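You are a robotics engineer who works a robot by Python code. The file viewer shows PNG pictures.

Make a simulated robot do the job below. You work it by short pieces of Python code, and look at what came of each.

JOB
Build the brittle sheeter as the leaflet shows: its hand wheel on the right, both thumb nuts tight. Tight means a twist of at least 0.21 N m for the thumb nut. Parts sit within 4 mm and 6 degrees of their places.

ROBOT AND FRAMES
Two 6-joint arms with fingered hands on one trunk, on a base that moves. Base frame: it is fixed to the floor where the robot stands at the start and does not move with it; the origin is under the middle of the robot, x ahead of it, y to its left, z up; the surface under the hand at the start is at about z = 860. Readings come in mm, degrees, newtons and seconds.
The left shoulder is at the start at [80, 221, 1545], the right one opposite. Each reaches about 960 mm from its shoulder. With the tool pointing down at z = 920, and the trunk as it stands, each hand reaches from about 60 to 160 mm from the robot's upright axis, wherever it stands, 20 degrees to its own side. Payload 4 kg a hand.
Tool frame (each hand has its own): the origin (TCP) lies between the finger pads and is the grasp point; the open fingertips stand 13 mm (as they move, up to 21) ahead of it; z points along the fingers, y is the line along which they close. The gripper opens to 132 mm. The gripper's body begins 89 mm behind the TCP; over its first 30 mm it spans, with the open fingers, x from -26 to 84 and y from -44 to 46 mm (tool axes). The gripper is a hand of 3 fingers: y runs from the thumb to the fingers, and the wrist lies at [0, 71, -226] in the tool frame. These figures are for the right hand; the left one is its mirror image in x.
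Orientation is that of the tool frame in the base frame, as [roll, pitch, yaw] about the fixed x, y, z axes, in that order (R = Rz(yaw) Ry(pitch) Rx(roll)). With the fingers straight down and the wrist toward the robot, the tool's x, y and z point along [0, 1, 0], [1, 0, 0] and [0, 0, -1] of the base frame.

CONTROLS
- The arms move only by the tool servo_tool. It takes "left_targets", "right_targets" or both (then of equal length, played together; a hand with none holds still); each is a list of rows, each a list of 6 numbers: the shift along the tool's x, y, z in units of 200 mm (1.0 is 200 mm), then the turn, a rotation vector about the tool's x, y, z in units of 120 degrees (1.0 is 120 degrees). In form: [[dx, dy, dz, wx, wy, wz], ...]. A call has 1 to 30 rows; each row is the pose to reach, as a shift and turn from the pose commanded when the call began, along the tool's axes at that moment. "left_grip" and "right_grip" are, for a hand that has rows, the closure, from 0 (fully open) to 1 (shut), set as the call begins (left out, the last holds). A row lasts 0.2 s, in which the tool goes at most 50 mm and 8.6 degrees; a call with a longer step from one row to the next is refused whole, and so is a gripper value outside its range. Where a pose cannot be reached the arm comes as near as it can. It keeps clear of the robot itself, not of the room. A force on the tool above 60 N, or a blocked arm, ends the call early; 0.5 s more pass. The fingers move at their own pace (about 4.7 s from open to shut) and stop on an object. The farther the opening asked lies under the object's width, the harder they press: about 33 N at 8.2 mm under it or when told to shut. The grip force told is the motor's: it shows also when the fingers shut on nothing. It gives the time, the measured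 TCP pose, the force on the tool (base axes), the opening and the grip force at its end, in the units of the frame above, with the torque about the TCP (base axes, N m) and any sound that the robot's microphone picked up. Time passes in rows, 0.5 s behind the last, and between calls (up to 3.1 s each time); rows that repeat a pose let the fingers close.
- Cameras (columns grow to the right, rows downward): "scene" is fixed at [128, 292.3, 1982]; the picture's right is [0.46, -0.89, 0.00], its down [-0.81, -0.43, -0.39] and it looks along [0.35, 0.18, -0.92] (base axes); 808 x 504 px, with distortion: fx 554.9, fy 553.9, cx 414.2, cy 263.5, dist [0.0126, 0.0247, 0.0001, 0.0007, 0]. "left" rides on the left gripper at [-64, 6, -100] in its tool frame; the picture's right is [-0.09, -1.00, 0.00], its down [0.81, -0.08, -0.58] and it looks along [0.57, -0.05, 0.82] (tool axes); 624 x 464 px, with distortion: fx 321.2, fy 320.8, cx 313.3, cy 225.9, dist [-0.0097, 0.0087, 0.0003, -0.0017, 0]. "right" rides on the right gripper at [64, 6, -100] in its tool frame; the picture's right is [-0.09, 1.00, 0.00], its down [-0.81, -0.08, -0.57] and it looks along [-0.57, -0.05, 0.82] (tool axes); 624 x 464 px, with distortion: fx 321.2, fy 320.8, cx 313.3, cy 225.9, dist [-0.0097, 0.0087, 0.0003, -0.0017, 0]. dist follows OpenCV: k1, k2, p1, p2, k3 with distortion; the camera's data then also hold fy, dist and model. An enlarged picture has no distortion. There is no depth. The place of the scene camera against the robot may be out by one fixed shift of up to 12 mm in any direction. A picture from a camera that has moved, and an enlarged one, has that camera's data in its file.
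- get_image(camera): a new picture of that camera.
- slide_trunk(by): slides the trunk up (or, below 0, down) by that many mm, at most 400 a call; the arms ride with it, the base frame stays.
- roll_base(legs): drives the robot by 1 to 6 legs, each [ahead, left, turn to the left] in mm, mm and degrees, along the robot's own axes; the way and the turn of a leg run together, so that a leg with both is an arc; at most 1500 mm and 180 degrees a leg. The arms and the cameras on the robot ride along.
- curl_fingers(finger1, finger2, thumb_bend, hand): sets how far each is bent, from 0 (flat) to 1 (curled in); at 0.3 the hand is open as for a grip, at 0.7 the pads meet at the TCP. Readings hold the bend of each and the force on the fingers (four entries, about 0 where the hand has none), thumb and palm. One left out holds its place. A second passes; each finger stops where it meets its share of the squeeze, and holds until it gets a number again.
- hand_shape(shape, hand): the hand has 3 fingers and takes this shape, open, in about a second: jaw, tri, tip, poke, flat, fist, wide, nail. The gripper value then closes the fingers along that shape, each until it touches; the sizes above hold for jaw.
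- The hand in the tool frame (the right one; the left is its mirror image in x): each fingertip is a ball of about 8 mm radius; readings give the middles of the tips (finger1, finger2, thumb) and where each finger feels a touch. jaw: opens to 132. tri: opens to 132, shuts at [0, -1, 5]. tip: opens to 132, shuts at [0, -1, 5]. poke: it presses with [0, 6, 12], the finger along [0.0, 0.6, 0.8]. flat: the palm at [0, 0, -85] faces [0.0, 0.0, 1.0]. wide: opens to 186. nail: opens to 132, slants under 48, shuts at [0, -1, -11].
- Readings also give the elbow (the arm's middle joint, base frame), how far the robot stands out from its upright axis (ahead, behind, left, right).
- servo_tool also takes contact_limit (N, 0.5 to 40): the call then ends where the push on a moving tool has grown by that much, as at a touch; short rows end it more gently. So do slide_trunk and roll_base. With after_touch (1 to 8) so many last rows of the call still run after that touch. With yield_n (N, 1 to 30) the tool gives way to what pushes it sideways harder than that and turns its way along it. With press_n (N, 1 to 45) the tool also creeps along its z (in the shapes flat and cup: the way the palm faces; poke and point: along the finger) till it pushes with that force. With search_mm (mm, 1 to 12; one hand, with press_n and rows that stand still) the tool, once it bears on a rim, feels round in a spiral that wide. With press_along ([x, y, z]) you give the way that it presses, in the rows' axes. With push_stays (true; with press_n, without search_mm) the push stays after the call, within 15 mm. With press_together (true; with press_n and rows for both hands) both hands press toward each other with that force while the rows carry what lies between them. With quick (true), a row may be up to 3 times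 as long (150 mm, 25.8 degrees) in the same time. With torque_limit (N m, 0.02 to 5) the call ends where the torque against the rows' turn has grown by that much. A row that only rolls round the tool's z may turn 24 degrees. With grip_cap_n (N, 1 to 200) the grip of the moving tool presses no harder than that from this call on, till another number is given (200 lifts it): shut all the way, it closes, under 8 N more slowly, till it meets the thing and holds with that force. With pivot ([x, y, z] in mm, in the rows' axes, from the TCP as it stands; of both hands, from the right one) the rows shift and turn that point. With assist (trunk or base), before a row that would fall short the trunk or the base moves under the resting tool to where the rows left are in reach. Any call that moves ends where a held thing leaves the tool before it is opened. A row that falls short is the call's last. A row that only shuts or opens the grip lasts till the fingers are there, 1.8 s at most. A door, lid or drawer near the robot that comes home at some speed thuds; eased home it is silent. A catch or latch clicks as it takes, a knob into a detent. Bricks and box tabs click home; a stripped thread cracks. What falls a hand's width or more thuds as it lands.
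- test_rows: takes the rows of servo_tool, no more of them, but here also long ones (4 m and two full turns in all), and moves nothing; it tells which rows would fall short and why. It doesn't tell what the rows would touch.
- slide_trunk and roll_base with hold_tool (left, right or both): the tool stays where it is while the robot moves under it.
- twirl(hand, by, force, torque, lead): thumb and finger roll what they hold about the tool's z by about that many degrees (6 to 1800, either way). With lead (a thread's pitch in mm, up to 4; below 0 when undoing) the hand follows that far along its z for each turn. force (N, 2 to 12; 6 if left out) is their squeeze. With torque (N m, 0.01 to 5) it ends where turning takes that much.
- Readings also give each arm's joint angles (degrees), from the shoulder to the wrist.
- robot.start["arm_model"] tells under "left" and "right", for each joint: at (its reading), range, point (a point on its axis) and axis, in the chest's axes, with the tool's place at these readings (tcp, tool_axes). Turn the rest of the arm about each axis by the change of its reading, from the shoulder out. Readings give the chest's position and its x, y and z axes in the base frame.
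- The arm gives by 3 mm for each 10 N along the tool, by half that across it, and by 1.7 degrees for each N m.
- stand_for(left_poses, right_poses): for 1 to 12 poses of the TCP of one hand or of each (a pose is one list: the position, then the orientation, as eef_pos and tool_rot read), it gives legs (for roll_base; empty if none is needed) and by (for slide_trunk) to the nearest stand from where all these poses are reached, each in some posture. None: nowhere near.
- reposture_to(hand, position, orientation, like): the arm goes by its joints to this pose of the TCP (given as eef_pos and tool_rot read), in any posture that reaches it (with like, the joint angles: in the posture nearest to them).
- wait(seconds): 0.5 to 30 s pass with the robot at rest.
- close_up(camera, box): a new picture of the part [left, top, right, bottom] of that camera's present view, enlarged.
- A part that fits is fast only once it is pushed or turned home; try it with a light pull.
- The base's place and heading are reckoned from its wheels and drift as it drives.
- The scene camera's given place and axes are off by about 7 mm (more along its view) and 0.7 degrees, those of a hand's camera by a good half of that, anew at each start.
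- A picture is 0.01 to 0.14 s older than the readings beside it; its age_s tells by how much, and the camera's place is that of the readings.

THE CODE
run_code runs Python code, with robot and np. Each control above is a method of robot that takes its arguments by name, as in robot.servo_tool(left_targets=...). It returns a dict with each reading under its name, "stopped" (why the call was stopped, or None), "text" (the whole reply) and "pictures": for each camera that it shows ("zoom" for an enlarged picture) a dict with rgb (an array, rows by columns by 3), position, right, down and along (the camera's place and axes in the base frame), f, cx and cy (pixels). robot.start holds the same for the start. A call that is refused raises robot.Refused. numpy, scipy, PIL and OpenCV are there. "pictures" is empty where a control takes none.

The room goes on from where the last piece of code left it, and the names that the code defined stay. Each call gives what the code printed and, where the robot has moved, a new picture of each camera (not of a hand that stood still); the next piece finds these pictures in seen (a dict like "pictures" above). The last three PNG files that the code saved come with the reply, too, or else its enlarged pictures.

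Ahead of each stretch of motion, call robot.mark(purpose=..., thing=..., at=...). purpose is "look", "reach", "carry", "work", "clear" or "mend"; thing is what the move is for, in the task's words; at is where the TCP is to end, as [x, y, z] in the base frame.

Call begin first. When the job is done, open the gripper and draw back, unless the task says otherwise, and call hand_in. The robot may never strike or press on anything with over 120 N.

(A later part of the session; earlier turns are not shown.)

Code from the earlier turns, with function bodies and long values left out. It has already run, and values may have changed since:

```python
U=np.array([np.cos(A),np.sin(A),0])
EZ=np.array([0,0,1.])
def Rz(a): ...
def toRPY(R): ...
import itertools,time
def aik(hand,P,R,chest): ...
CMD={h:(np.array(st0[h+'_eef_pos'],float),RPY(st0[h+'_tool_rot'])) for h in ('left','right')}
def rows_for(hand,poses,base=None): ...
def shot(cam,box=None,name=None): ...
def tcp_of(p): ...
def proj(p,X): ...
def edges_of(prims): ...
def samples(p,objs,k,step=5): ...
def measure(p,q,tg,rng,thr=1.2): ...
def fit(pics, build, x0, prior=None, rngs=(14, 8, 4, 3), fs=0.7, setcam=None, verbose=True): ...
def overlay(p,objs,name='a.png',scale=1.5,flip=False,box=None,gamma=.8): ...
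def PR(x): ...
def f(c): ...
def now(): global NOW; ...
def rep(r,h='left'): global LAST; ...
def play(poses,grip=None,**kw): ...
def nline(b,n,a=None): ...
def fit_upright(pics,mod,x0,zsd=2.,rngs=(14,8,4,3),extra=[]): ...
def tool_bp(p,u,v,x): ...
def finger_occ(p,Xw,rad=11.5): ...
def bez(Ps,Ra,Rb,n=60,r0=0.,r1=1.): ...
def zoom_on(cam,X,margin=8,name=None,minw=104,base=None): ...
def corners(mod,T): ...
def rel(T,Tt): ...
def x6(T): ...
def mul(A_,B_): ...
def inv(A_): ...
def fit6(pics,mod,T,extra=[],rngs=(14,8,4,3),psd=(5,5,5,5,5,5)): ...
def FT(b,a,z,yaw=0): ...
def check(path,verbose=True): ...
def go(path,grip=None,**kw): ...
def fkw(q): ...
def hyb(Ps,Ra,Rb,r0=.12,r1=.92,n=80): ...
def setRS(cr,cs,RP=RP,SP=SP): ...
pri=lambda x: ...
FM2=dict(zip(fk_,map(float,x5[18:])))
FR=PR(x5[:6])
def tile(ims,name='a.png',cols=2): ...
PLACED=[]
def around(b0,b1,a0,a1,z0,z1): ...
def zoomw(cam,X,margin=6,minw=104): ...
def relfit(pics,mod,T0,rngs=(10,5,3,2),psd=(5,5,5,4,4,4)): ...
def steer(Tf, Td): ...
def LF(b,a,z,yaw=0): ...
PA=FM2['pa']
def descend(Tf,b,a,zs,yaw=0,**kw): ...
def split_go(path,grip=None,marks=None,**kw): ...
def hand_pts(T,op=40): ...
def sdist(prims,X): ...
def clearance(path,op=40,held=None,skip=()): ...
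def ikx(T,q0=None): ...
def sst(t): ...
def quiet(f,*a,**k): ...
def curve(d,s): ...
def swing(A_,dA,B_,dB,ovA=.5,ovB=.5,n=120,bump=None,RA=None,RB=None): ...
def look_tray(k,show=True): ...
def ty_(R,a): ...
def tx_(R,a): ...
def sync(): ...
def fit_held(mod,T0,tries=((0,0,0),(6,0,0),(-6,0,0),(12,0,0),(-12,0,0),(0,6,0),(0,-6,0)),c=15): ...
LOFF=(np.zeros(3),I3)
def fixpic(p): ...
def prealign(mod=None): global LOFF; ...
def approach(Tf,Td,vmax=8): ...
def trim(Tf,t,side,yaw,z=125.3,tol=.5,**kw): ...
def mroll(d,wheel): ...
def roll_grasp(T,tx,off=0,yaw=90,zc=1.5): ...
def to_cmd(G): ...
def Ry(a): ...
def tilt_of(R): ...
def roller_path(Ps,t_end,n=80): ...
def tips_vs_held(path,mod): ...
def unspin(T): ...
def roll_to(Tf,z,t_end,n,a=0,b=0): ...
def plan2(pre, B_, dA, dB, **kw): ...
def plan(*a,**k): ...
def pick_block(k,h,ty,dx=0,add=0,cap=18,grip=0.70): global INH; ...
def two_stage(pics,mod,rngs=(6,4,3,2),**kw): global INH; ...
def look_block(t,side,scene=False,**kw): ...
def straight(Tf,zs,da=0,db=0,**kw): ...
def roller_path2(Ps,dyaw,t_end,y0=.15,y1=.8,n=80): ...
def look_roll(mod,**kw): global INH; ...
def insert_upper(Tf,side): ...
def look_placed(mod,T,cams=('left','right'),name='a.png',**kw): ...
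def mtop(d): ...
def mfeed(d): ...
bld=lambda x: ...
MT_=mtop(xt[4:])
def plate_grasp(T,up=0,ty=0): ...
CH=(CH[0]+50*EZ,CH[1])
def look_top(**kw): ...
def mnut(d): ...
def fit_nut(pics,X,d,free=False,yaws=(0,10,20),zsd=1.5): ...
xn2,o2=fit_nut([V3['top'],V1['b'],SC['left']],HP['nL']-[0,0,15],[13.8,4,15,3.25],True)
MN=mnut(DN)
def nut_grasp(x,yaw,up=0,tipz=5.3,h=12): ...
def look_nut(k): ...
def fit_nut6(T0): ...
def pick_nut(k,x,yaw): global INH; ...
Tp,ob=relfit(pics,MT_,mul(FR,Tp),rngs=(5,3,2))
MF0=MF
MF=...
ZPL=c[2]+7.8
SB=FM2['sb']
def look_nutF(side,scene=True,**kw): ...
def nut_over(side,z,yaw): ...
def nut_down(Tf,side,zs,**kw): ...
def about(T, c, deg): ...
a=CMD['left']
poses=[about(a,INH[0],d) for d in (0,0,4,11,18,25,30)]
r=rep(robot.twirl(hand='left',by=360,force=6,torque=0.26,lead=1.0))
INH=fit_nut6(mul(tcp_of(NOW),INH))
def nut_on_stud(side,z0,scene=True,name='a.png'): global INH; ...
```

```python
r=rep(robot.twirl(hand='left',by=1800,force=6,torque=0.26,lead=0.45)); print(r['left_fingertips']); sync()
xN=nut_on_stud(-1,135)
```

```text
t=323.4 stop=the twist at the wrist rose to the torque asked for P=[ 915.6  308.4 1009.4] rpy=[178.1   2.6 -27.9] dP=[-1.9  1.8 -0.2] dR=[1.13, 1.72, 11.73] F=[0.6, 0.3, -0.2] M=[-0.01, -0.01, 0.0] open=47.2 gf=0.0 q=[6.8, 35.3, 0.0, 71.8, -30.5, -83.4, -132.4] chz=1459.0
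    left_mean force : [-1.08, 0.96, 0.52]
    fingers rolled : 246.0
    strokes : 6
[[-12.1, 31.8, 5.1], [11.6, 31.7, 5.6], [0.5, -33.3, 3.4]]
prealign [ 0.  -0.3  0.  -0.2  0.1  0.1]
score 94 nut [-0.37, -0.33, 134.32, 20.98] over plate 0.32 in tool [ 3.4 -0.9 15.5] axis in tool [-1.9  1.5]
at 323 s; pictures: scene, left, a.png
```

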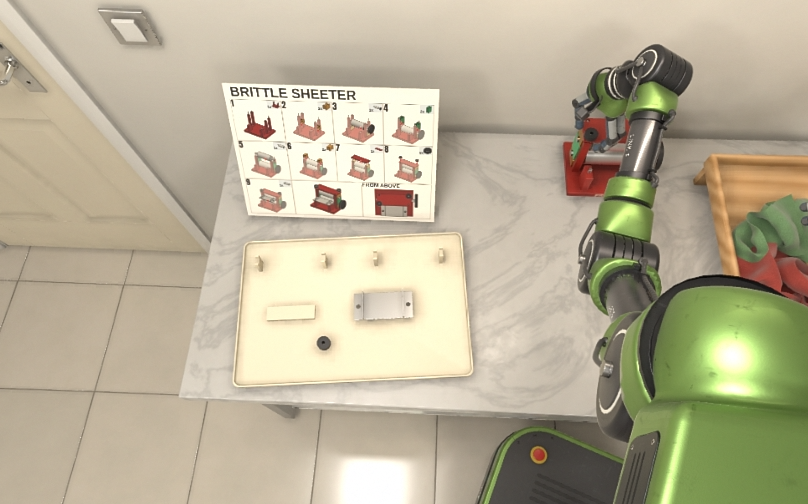

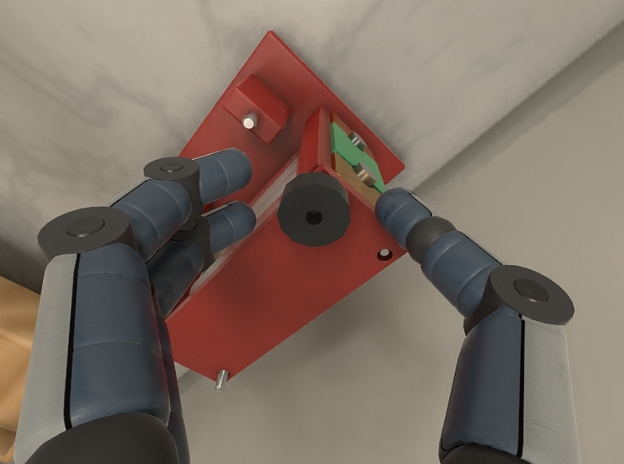

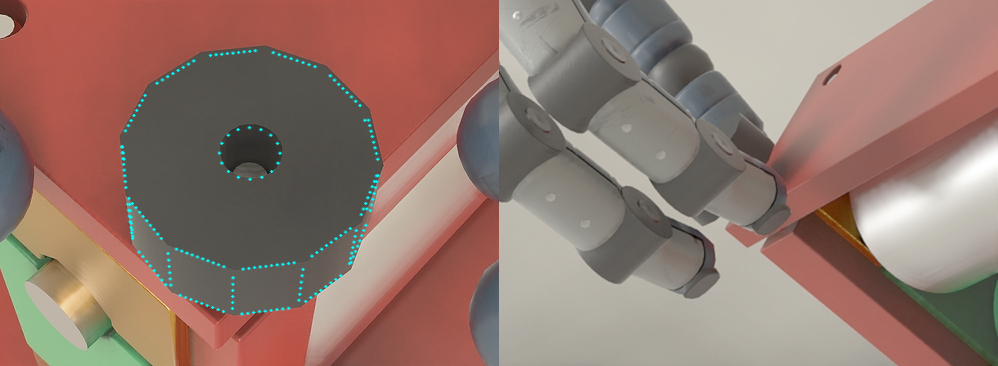

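```python
pa=zoomw('right',around(-30,30,-80,80,110,150)); pb=zoomw('right',around(-85,55,-88,88,0,140),2); pc=zoomw('scene',around(-85,55,-88,0,0,150),2); pd=fixpic(shot('left',[290,110,410,200])); pe=fixpic(dict(NOW))
MF1=MF; MF=MF0; PLACED.append((MT_,Tp)); x_,ob=relfit([pa,pb,pc,pd,pe],None,None); PLACED.pop(); MF=MF1
ob=[(MF0,FR),(MT_,mul(FR,Tp))]
tile([overlay(pa,ob,None,1.2,True,gamma=.6),overlay(pd,ob,None,1.2,True,gamma=.6)]); overlay(pc,ob,'b.png',1.3,box=[100,0,700,400]);
```

```text
fit n=1049 med=0.27 inl=0.88
cam offs [-0.13, 0.14, 1.23, -0.12, 0.19, 0.12] [0.9, -0.9, -0.2] [-0.0, 0.1, -0.0, -0.0, -0.0, 0.0]
at 323 s; pictures: a.png, b.png
```

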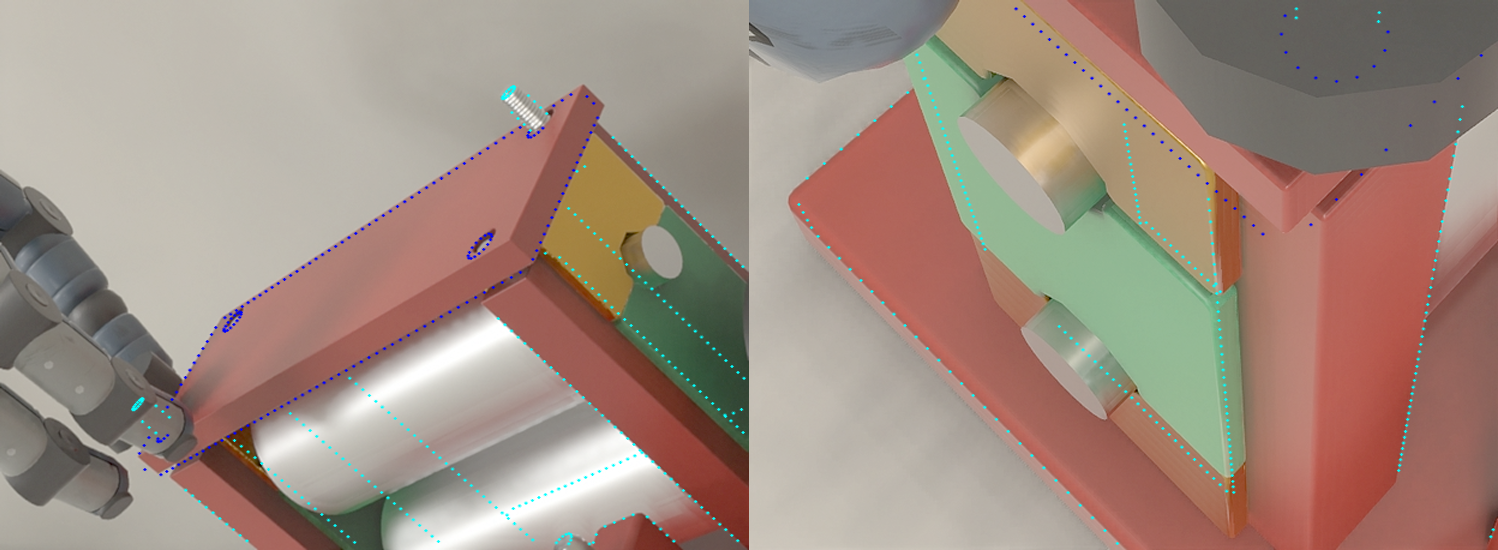

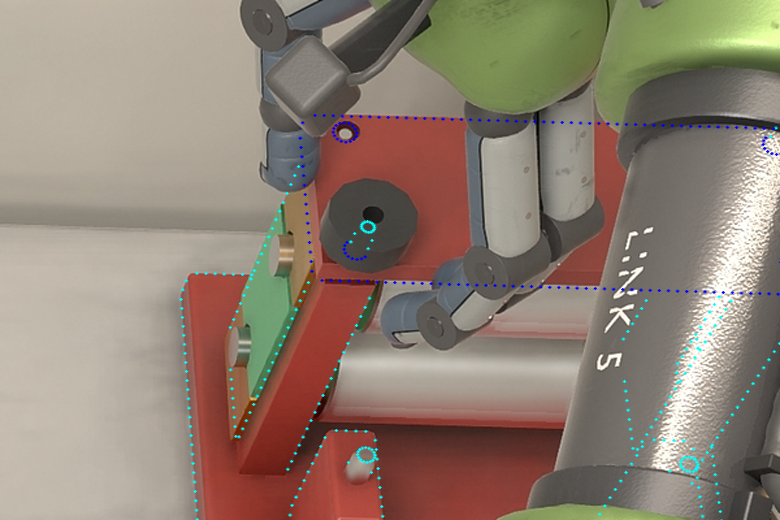

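```python
pn=fixpic(shot('left',[262,168,366,252])); pn['fix']=mul(pe['fix'],rel(pn['_n'],pe['_n'])); pn.pop('tips')
def nut_z(q,side,z0):
    b,a=side*SB,side*PA; best=None
    for y,dz in itertools.product((0,10,20),(-1.5,0,1.5)):
        bl=lambda x:[(MN,FT(b+x[0],a+x[1],x[2],x[3]))]
        x,sd=fit([q],bl,[0,0,z0+dz,y],prior=lambda x:x[:2]/.1,rngs=(10,5,2),verbose=False)
        idx,t,qq,tg=samples(q,bl(x),0); qm,n,w_=measure(q,qq,tg,3); s=np.sum(w_*(np.linalg.norm(qm-qq,axis=1)<1.))
        if best is None or s>best[0]: best=(s,x,bl(x))
    print(q['cam'],round(best[0]),np.round(best[1],2).tolist()); return best[2]
o1=nut_z(pn,-1,136); o2=nut_z(pc,-1,136)
bl=lambda x:[(mtop([28.84,x[6],x[7],22.35,67.53,3.71]),mul(FR,PR(x[:6])))]
x,sd=fit([pa,pc,pd,pe],bl,np.r_[x6(Tp),78,7.8],rngs=(10,6,3,2)); print(np.round(x,2).tolist()); xtp=x
tile([overlay(pn,o1+[(dict(prims=[('circ',2,[-SB,PA,FM2['Hs']],2.0)]),FR)][:0],None,1,True,gamma=.5),overlay(pc,o2,None,4,box=[320,110,450,225],gamma=.6)])
print('stud top in picture',624-proj(pn,FT(-SB,-PA,FM2['Hs'])[0])[0][0],pn['rgb'].shape[0]-proj(pn,FT(-SB,-PA,FM2['Hs'])[0])[0][1])
```

```text
left 288 [-0.36, -0.35, 137.39, 21.28]
scene 53 [0.01, -0.02, 136.38, 18.57]
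fit n=491 med=0.23 inl=0.90
[0.52, -0.4, 126.43, 180.1, -0.08, 0.29, 79.63, 7.74]
stud top in picture 310.3192006809873 233.625639517234
at 323 s; pictures: a.png
```

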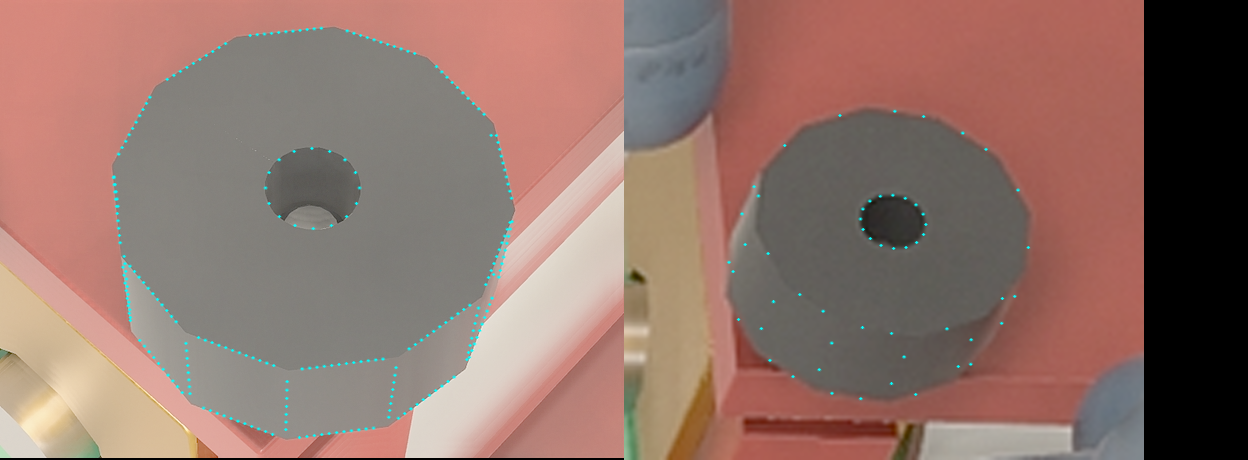

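```python
PLACED.append((MN,LF(-SB,-PA,136)))
G=nut_grasp(xn2,34); Hh=nut_grasp(xn2,34,22); print(aik('left',*G,CH))
path,ok=plan(Hh,35*EZ-15*U,40*EZ,near=('nutL','feed'),op=45); print(plan.txt.split('\n')[1])
if plan.pen<250 and 'every row' in plan.txt:
    robot.mark(purpose='reach',thing='second thumb nut',at=G[0].tolist())
    r=split_go(path); x=look_nut('nutL')
    pa=zoomw('right',around(-40,-5,-85,-50,120,155)); pb=zoomw('right',around(-85,55,-88,88,0,140),2); pc=zoomw('scene',around(-85,55,-88,0,0,150),2)
    MF=MF0; PLACED.append((MT_,Tp)); x_,ob=relfit([pa,pb,pc],None,None); PLACED.pop(); MF=MF1
    o1=nut_z(pa,-1,136); o2=nut_z(pc,-1,136); u,v=proj(pa,FT(-SB,-PA,140)[0])[0].astype(int)
    overlay(pa,o1,'b.png',4.5,True,box=[u-90,v-90,u+90,v+90],gamma=.5)
```

```text
[  82.5    5.6    0.    94.   -25.   -68.1 -139.6]
bump (20, 0, 0) pen 0 {'frame': (6.3, 0), 'placed7': (13.9, 0), 'placed8': (7.1, 0), 'nutL': (16.3, 19)} [[960, -107, 1020], [873, 43, 1007], [723, 207, 992], [581, 375, 958]]
20 rows; margin 24.5 at 19 [  82.5    5.9    0.    97.3  -24.4  -71.4 -141.3] | every row is in reach
t=327.9 stop=None P=[299.2 611.4 902.6] rpy=[179.9   0.2  34.2] dP=[-0.9  0.4 -0.7] dR=[-0.17, 0.09, 0.17] F=[-0.8, 0.3, -0.8] M=[-0.01, 0.01, 0.03] open=47.3 gf=0.0 q=[83.0, 5.5, 0.0, 97.5, -24.3, -71.1, -141.4] chz=1459.7
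nutL was [299.8 611.3 864. ] now [299.9 613.6 862.4   3.8] in tool [ 1.9 -1.4 40.1]
fit n=744 med=0.21 inl=0.96
cam offs [0.0, 0.0, 0.0, 0.0, 0.0, 0.0] [-1.1, -1.1, -0.9] [0.1, 0.1, -0.2, -0.0, -0.0, 0.0]
right 94 [-0.09, -0.06, 137.06, 21.83]
scene 55 [0.0, -0.01, 136.33, 4.68]
at 328 s; pictures: scene, left, a.png, b.png
```

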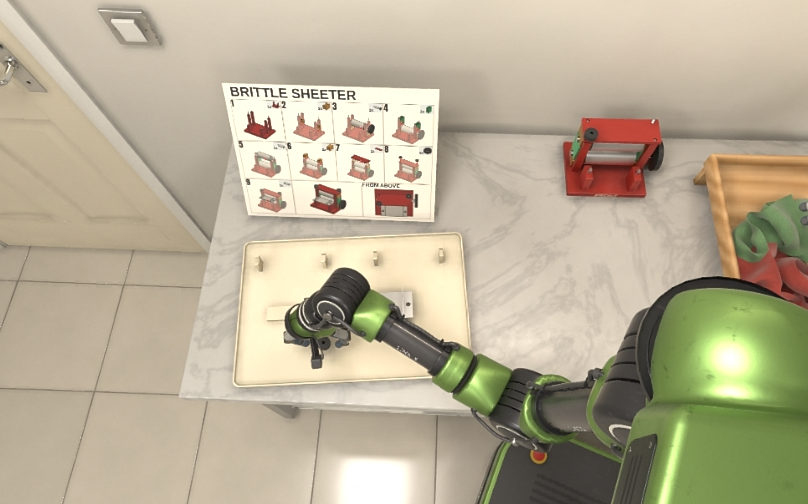

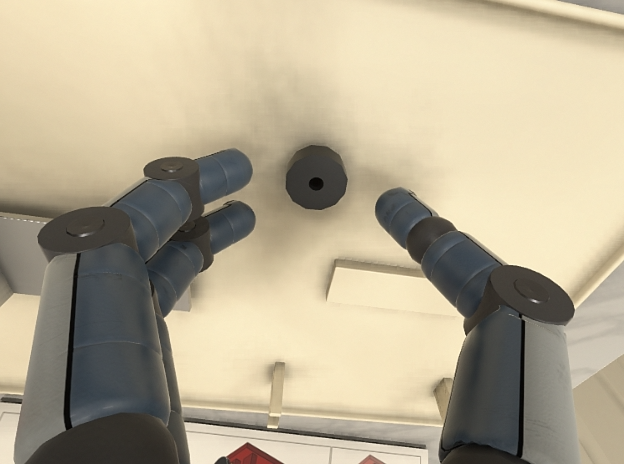

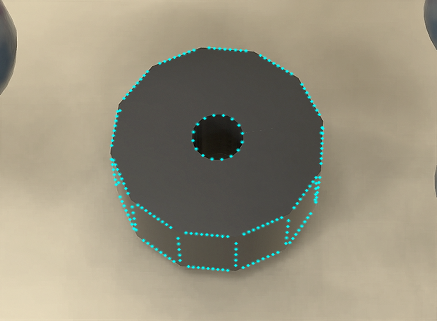

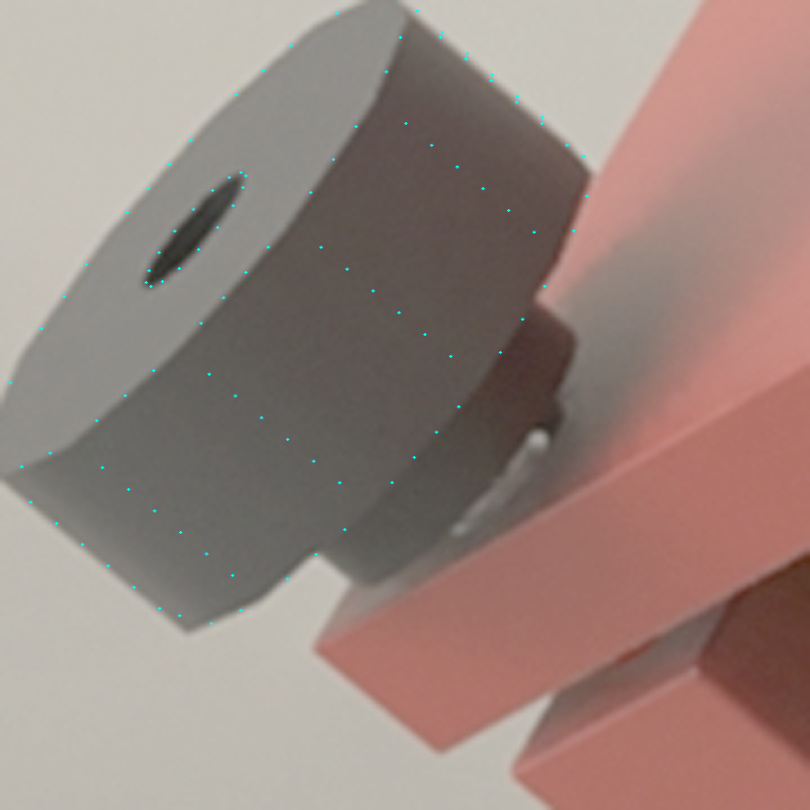

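```python
Tp=PR(xtp[:6]); c=Tp[0]; ZPL=134.1
MF=dict(prims=MF0['prims'],keep=MF0['keep'],E=MF0['E']); PLACED.insert(8,(MT_,Tp))
pick_nut('nutL',x,33.8)
Ht=nut_over(1,160,-20); print(aik('left',*Ht,CH))
path,ok=plan(Ht,55*EZ,25*EZ-20*U,op=23,held=MN,near=('feed',)); print(plan.txt.split('\n')[1])
if plan.pen<200 and 'every row' in plan.txt:
    robot.mark(purpose='carry',thing='second thumb nut',at=(Ht[0]-20*EZ).tolist())
    r=split_go(path); INH=fit_nut6(mul(tcp_of(NOW),INH)); Tf=look_nutF(1,scene=False)
```

```text
t=329.4 stop=None P=[299.6 614.7 881.1] rpy=[179.8  -0.2  33.8] dP=[-0.4  0.4  1.3] dR=[-0.21, -0.18, 0.17] F=[0.5, -0.1, -1.1] M=[-0.03, 0.01, -0.01] open=47.3 gf=0.2 q=[83.2, 5.6, 0.0, 93.7, -24.3, -67.2, -140.3] chz=1459.7
nutL was [299.9 613.6 862.4] now [299.9 613.7 863.6   4. ] in tool [-0.4  0.9 17.5]
t=332.1 stop=None P=[300.6 613.2 879.5] rpy=[179.9  -0.1  33.8] dP=[ 0.5 -1.   0.7] dR=[-0.21, -0.07, 0.13] F=[-0.2, 0.1, 0.4] M=[-0.01, 0.03, 0.0] open=17.2 gf=9.3 q=[83.3, 5.5, 0.0, 93.5, -24.3, -66.9, -140.2] chz=1459.7
    left_mean force : [0.27, -0.29, 0.21]
    left_touch : [[-7.4, 14.0, 5.7], [8.0, 12.5, 5.2], [-0.9, -11.3, 3.0]]
[4.5, 4.6, 0.0, 0.1, 8.9, 0.0] [[-12.5, 19.0, 6.6], [11.8, 16.7, 4.7], [-0.4, -17.1, 3.9]]
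nut [302.  614.2 862.7   3.9   2.1  -6.8] in tool [ 1.7 -0.1 16.8]
[  -3.4   55.9    0.    37.7  -37.7  -79.9 -108.3]
bump (20, 8, 0) pen 63 {'table': (3.9, 0), 'placed9': (7.3, 18), 'frame': (16.8, 18), 'placed8': (24.5, 18)} [[532, 430, 889], [654, 346, 986], [811, 192, 1023], [941, 11, 1026], [989, -203, 1052]]
24 rows; margin 12.7 at 23 [  -3.4   55.9    0.    37.7  -37.7  -79.9 -108.3] | every row is in reach
t=338.2 stop=None P=[1014.2  206.6 1035.3] rpy=[179.6  -0.  -20. ] dP=[ 0.7 -0.5 -0.7] dR=[-0.33, 0.11, 0.02] F=[-0.5, -0.6, -0.1] M=[-0.02, 0.01, -0.03] open=18.2 gf=10.2 q=[-3.6, 54.3, 0.0, 40.7, -37.4, -81.0, -108.9] chz=1459.1
    left_touch : [[-6.5, 15.0, 4.5], [7.3, 12.1, 4.7], [-1.1, -11.6, 3.2]]
nut [1014.1  204.5 1019.8  -53.3   -1.3   -4.8] in tool [ 0.6  1.9 15.5]
prealign [ 0.5 -1.4  0.3 -0.   0.  -0. ]
fit n=835 med=0.17 inl=0.94
cam offs [-1.41, -0.48, -0.01, -0.08, 0.02, -0.06] [0.0, 0.0, -0.0] [0.0, 0.0, 0.0, 0.0, 0.0, 0.0]
part in frame (b,-a,z,yaw,roll,pitch) [22.91, -64.44, 160.56, -72.87, 1.81, 0.99] sd [0.4, 0.79, 0.27, 0.26, 0.26, 0.52]
nut off stud [0.66, 3.11, 15.26] over plate 26.46
at 338 s; pictures: scene, left, a.png
```

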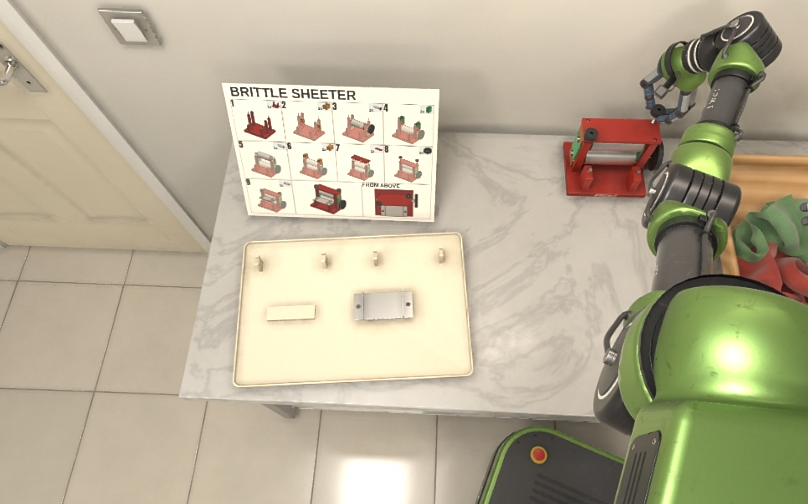

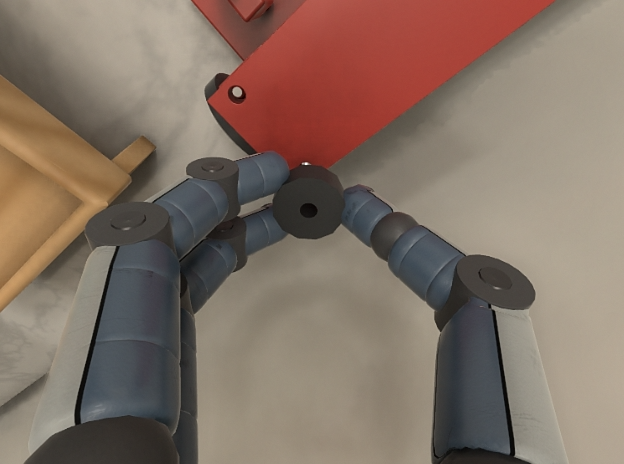

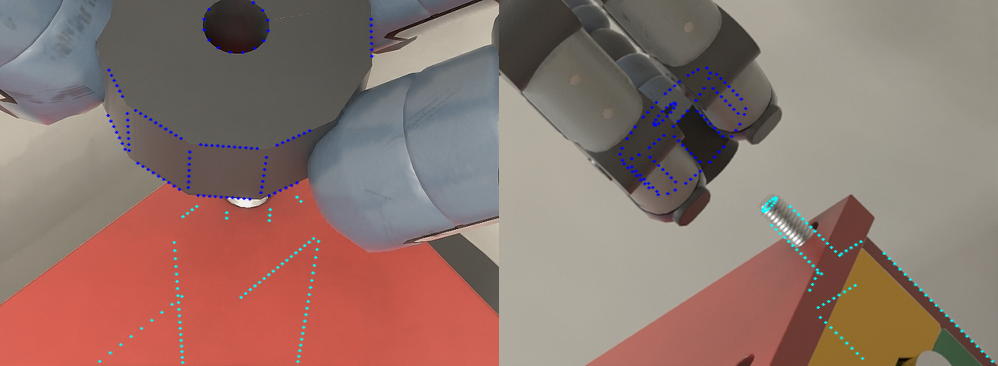

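```python
def refit_plate():
    global Tp,MF
    MF=MF0; keep=list(PLACED); PLACED[:]=[o for o in keep if o[0] is not MT_]
    pics=[zoomw('right',around(-30,30,-80,80,110,146)),zoomw('right',around(-85,55,-88,88,0,140),2),zoomw('scene',around(-85,55,-88,88,0,140),2)]
    PLACED.append((MT_,Tp)); quiet(relfit,pics,None,None,rngs=(12,6,3)); PLACED.pop()
    for p in pics: p['_b']=p['fix']
    Tp,ob=relfit(pics,MT_,mul(FR,Tp),rngs=(6,3,2)); c=Tp[0]
    MF=dict(prims=MF0['prims']+[('box',c+[-28.84,-79.44,0],c+[28.84,79.44,7.8],(.3,.3,.3))]+[('circ',2,c+[i*22.35,i*67.53,7.8],3.71) for i in (1,-1)],keep=MF0['keep']); MF['E']=edges_of(MF['prims'])
refit_plate()
def look_nutF(side,**kw):
    prealign(MN); T0=mul(LOFF,mul(tcp_of(NOW),INH)); b,a=side*SB,side*PA; X=np.vstack([corners(MN,T0),around(b-8,b+8,a-12,a+12,128,146)])
    pics=[zoomw('left',corners(MN,T0),12),zoomw('left',around(-30,30,a-14,a+14,130,140)),fixpic(dict(NOW)),zoomw('right',X),zoomw('right',around(-85,55,-88,88,0,140),2),zoomw('scene',np.vstack([X,around(-85,55,-88,88,0,100)]),2)]
    pics[0].pop('tips'); Tf,ob=two_stage(pics,MN,**kw); u,v=proj(pics[5],T0[0])[0].astype(int)
    tile([overlay(pics[i],ob[:2],None,.8,True) for i in (0,3)]+[overlay(pics[5],ob[:2],None,3,box=[max(0,u-60),max(0,v-60),u+60,v+60])],cols=3)
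    print('nut off stud',np.round(Tf[0]-[b,-a,FM2['Hs']],2).tolist(),'over plate',round(Tf[0][2]-ZPL,2)); return Tf
Tf=look_nutF(1)
```

```text
fit n=1429 med=0.24 inl=0.96
cam offs [0.0, 0.0, 0.0, 0.0, 0.0, 0.0] [0.1, 0.2, -0.2] [-0.1, 0.0, 0.2, -0.0, -0.0, -0.0]
part in frame (b,-a,z,yaw,roll,pitch) [0.5, -0.46, 126.31, -179.96, -0.05, 0.09] sd [0.15, 0.15, 0.15, 0.12, 0.13, 0.12]
prealign [ 0.8 -1.4  1.  -0.2  0.1 -0. ]
fit n=1852 med=0.24 inl=0.94
cam offs [-0.07, 0.06, 0.25, 0.02, -0.07, 0.02] [0.0, 0.1, -0.1] [-0.0, 0.0, -0.0, -0.0, -0.0, -0.0]
part in frame (b,-a,z,yaw,roll,pitch) [22.38, -64.09, 160.19, -72.52, 1.86, 0.8] sd [0.1, 0.11, 0.1, 0.23, 0.22, 0.42]
nut off stud [0.12, 3.46, 14.88] over plate 26.09
at 338 s; pictures: a.png
```

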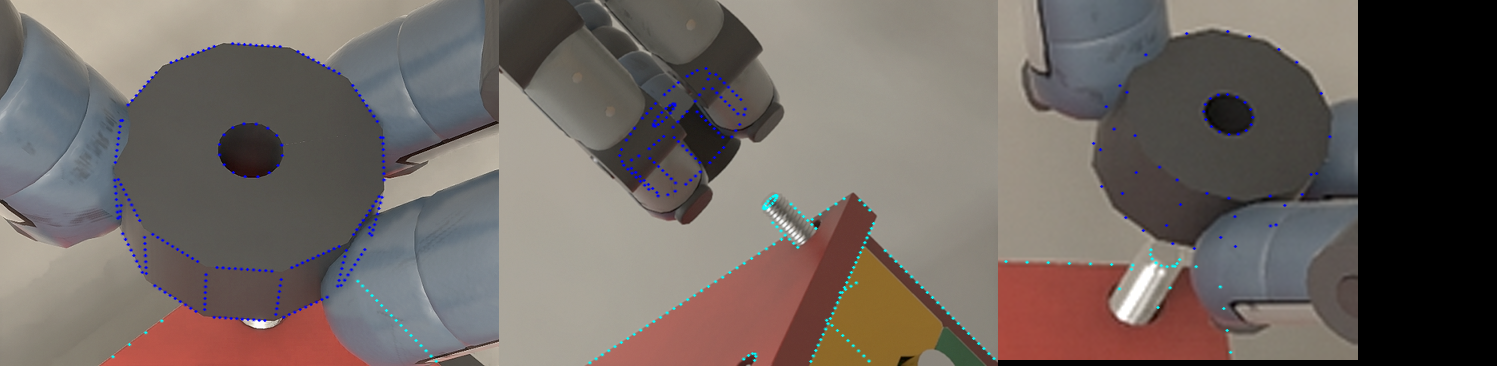

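```python
import inspect
print(np.round(x6(Tf),2) if True else '')
print(np.round(INH[0],2))
```

```text
[ 22.4 -64.1 160.2 -72.5   1.9   0.8]
[-0.1  1.3 15. ]
at 338 s; pictures: none, as the robot has not moved
```

```python
robot.mark(purpose='carry',thing='second thumb nut',at=[float(v) for v in nut_over(1,140,-20)[0]])
nut_down(Tf,1,[156,151,148.5]);
Tf=look_nutF(1)
```

```text
t=339.2 stop=None P=[1015.   204.7 1023.4] rpy=[178.    0.  -19.9] dP=[ 0.   0.4 -0.9] dR=[-0.04, -0.12, 0.04] F=[0.2, -0.6, -0.3] M=[0.02, 0.0, 0.01] open=18.7 gf=10.5 q=[-3.3, 55.6, 0.0, 36.6, -36.1, -79.2, -107.7] chz=1459.1
    left_touch : [[-7.1, 14.7, 5.3], [8.0, 11.7, 5.1], [-0.5, -11.3, 3.7]]
prealign [ 0.5 -0.9 -0.3 -0.2  0.1 -0. ]
fit n=1870 med=0.23 inl=0.93
cam offs [-0.03, 0.01, 0.03, -0.04, 0.03, 0.01] [0.0, 0.0, -0.0] [-0.1, -0.0, 0.1, 0.0, -0.0, -0.0]
part in frame (b,-a,z,yaw,roll,pitch) [22.54, -66.89, 149.41, -72.48, -0.94, -1.22] sd [0.1, 0.12, 0.14, 0.24, 0.23, 0.4]
nut off stud [0.29, 0.66, 4.11] over plate 15.31
at 339 s; pictures: scene, left, a.png
```

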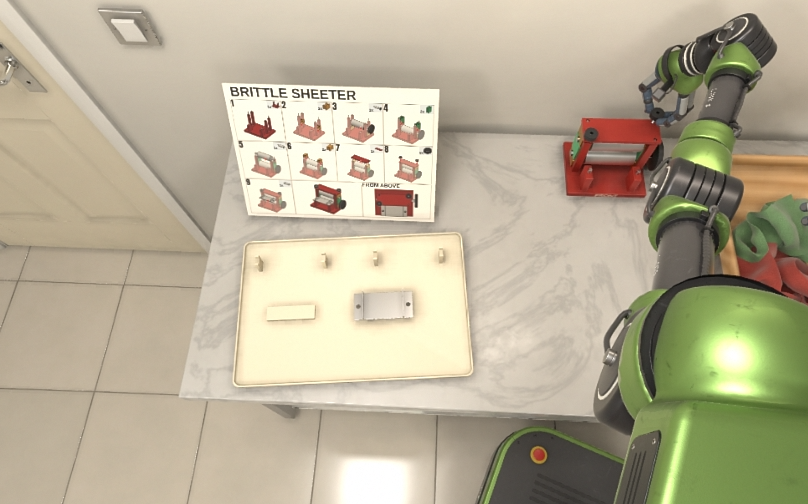

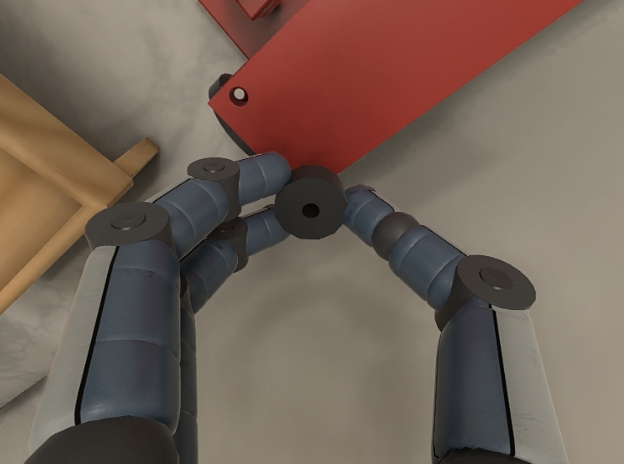

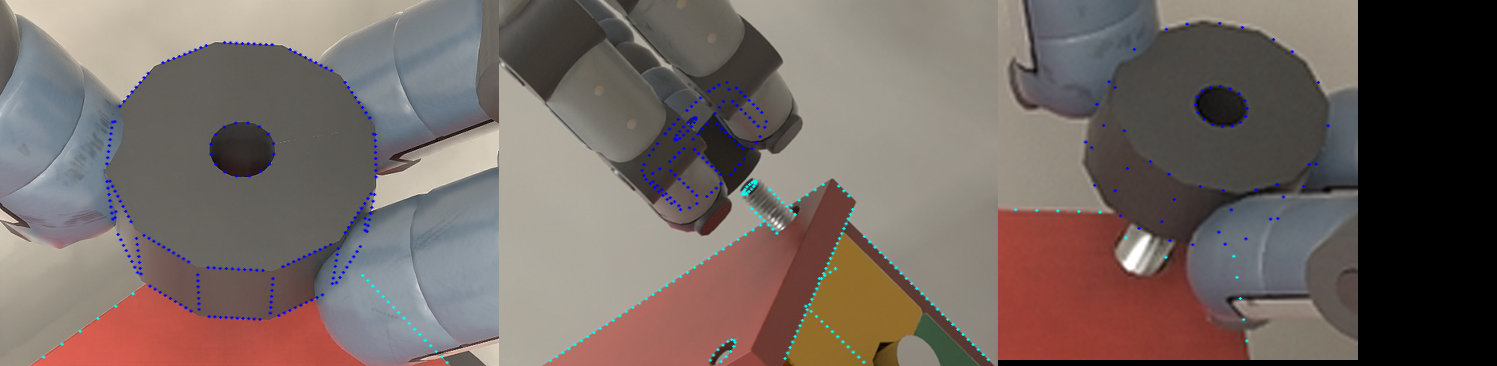

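```python
nut_down(Tf,1,[147.3,145.3,143.3,141.3],contact_limit=2.5);
Tf=look_nutF(1)
```

```text
t=340.4 stop=None P=[1016.2  203.4 1015.4] rpy=[179.4   0.9 -20. ] dP=[ 1.2  0.3 -0.8] dR=[0.07, 0.06, -0.02] F=[-0.4, 0.4, -0.5] M=[0.02, -0.01, 0.0] open=18.7 gf=9.9 q=[-3.9, 56.2, 0.0, 34.0, -38.0, -78.1, -106.1] chz=1459.1
    left_touch : [[-7.3, 13.8, 4.9], [7.9, 11.2, 4.5], [-0.9, -11.3, 4.0]]
prealign [ 1.8 -0.8 -0.4 -0.2  0.1  0. ]
fit n=1878 med=0.24 inl=0.94
cam offs [-0.07, 0.05, 0.15, -0.02, -0.04, 0.03] [0.0, 0.1, -0.1] [-0.0, 0.0, 0.0, -0.0, -0.0, -0.0]
part in frame (b,-a,z,yaw,roll,pitch) [21.88, -67.36, 141.92, -72.56, -0.14, -0.08] sd [0.08, 0.11, 0.1, 0.22, 0.21, 0.41]
nut off stud [-0.37, 0.19, -3.39] over plate 7.82
at 340 s; pictures: scene, left, a.png
```

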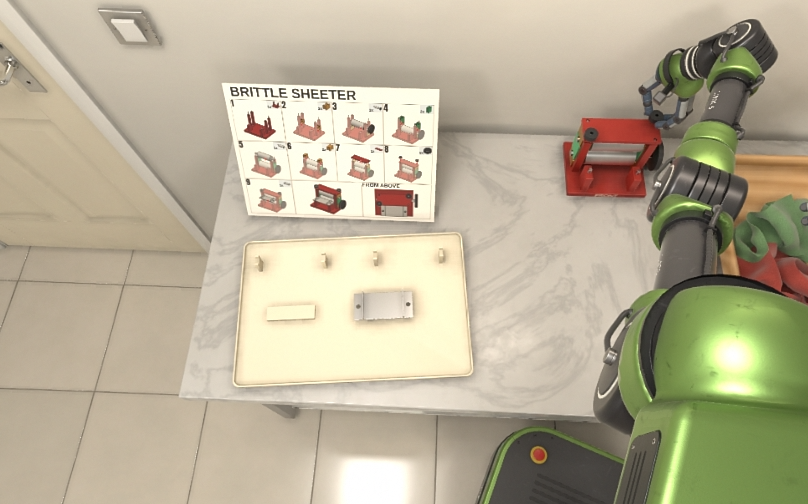

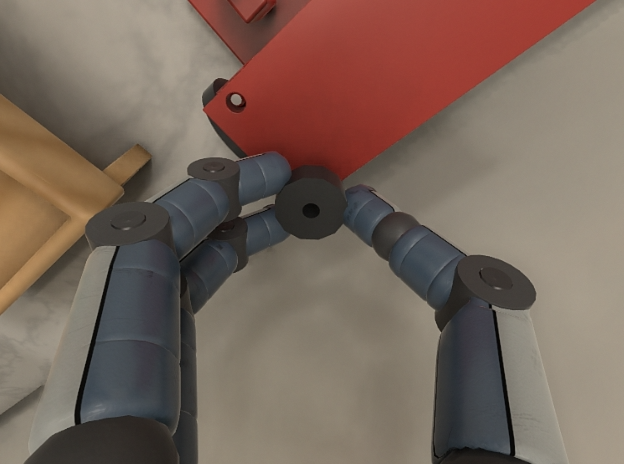

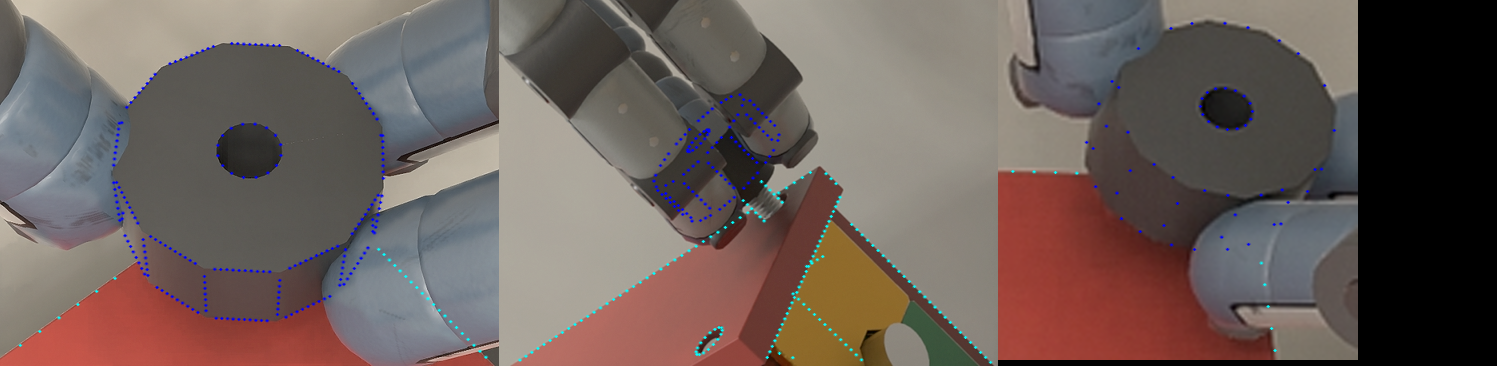

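```python
robot.mark(purpose='work',thing='second thumb nut',at=[1016.,203.4,1011.])
a=steer(Tf,LF(SB,PA,Tf[0][2],toRPY(Tf[1])[2]))
a=(a[0],CMD['left'][1])
print(a[0]-CMD['left'][0])
poses=[about(a,INH[0],d) for d in (0,0,4,11,18,25,30)]
play(poses,press_n=2.5); sync()
Tf=look_nutF(1)
```

```text
[ 0.4 -0.1  0. ]
t=342.4 stop=None P=[1015.6  203.5 1012.3] rpy=[179.3   0.5 -49.8] dP=[-0.1  0.9 -3.8] dR=[-0.23, -0.14, 0.13] F=[1.2, -1.0, 2.4] M=[0.0, 0.0, 0.04] open=17.1 gf=10.5 q=[-2.2, 47.3, 0.0, 50.4, -25.7, -67.3, -138.2] chz=1459.1
    left_touch : [[-7.7, 13.4, 4.6], [8.5, 10.5, 5.6], [0.4, -11.9, 4.2]]
prealign [ 1.2 -0.1 -0.6 -0.2  0.1 -0. ]
fit n=1819 med=0.23 inl=0.93
cam offs [0.1, -0.05, -0.21, -0.1, -0.01, -0.08] [0.0, -0.0, 0.0] [-0.0, 0.0, 0.1, -0.0, -0.0, -0.0]
part in frame (b,-a,z,yaw,roll,pitch) [22.15, -67.28, 138.83, -101.39, 0.14, -0.1] sd [0.08, 0.11, 0.11, 0.21, 0.22, 0.39]
nut off stud [-0.11, 0.27, -6.47] over plate 4.73
at 342 s; pictures: scene, left, a.png
```

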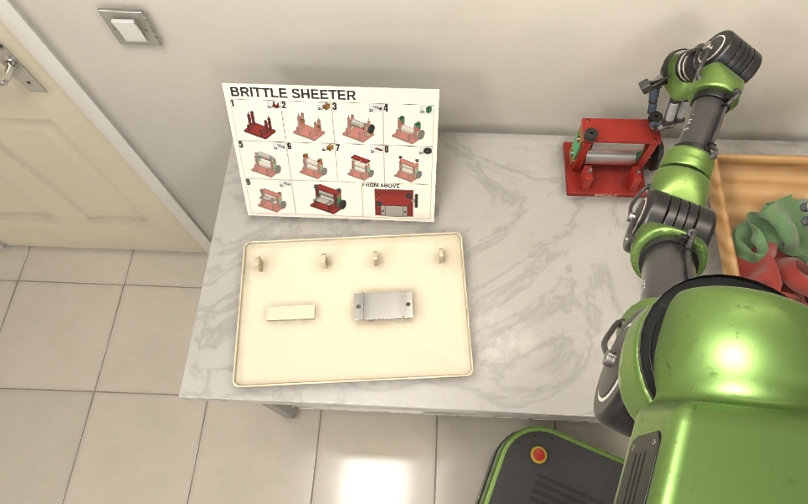

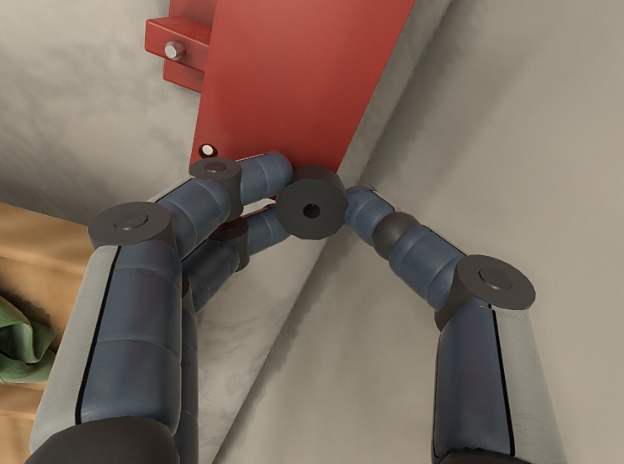

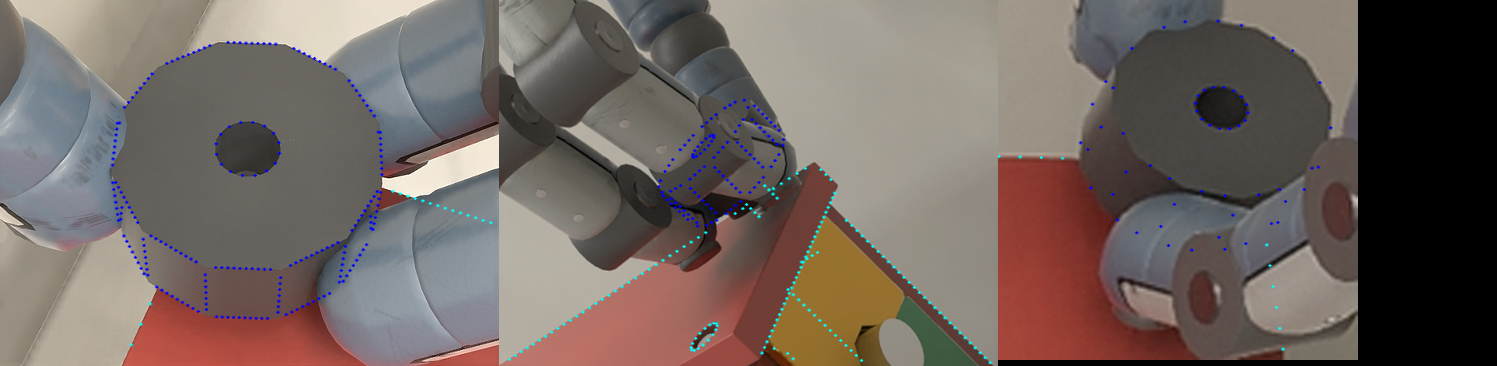

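```python
r=robot.twirl(hand='left',by=1700,force=6,lead=0.45); rep(r); sync()
print(r['text'][-900:])
```

```text
t=343.6 stop=the wrist has no room to roll P=[1016.4  202.  1012.3] rpy=[179.3   0.8 -50. ] dP=[ 0.8 -1.5 -0. ] dR=[0.19, 0.21, -0.18] F=[2.2, -0.2, 2.1] M=[0.03, -0.01, 0.03] open=18.7 gf=6.5 q=[-2.2, 47.3, 0.0, 50.4, -25.7, -67.3, -138.4] chz=1459.1
    left_mean force : [2.36, 0.16, 2.51]
    left_touch : [[-7.0, 13.2, 5.2], [8.0, 11.3, 5.1], [-0.1, -12.4, 3.4]]
    fingers rolled : 0.0
    strokes : 0
 47.3, 0.0, 50.4, -25.7, -67.3, -138.4]
left_elbow: [618.2, 144.0, 1235.3]
right_eef_pos: [861.3, -95.0, 1093.2]
right_tool_rot: [132.3, 24.9, -145.8]
right_ft_force: [-0.1, 0.2, -0.8]
right_mean force: [-0.16, 0.09, -0.26]
right_moment: [-0.03, 0.0, 0.0]
right_opening: 132.1
right_grip_force: 0.1
right_shape: jaw
right_bend: [0.3, 0.3, 0.3]
right_finger forces: [0.0, 0.1, 0.1, 0.1, 0.0, 0.1]
right_fingertips: [[12.3, 73.3, 5.0], [-12.0, 74.2, 4.7], [-0.1, -74.5, 3.6]]
right_joint angles: [-2.8, 25.8, 0.0, 94.9, 18.6, -101.0, -112.4]
right_elbow: [544.2, -282.7, 1136.2]
trunk travel left (down, up): [-712.0, 128.0]
robot x, y, heading: [251.4, -90.5, 4.1]
stands out: [840.0, 290.0, 312.0, 296.0]
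chest position: [256.2, -89.1, 1459.1]
chest axes: [[0.9976, 0.0692, -0.0037], [-0.0692, 0.9976, 0.0], [0.0037, 0.0002, 1.0]]
fingers rolled: 0.0
strokes: 0
stopped: the wrist has no room to roll
at 344 s; pictures: scene
```

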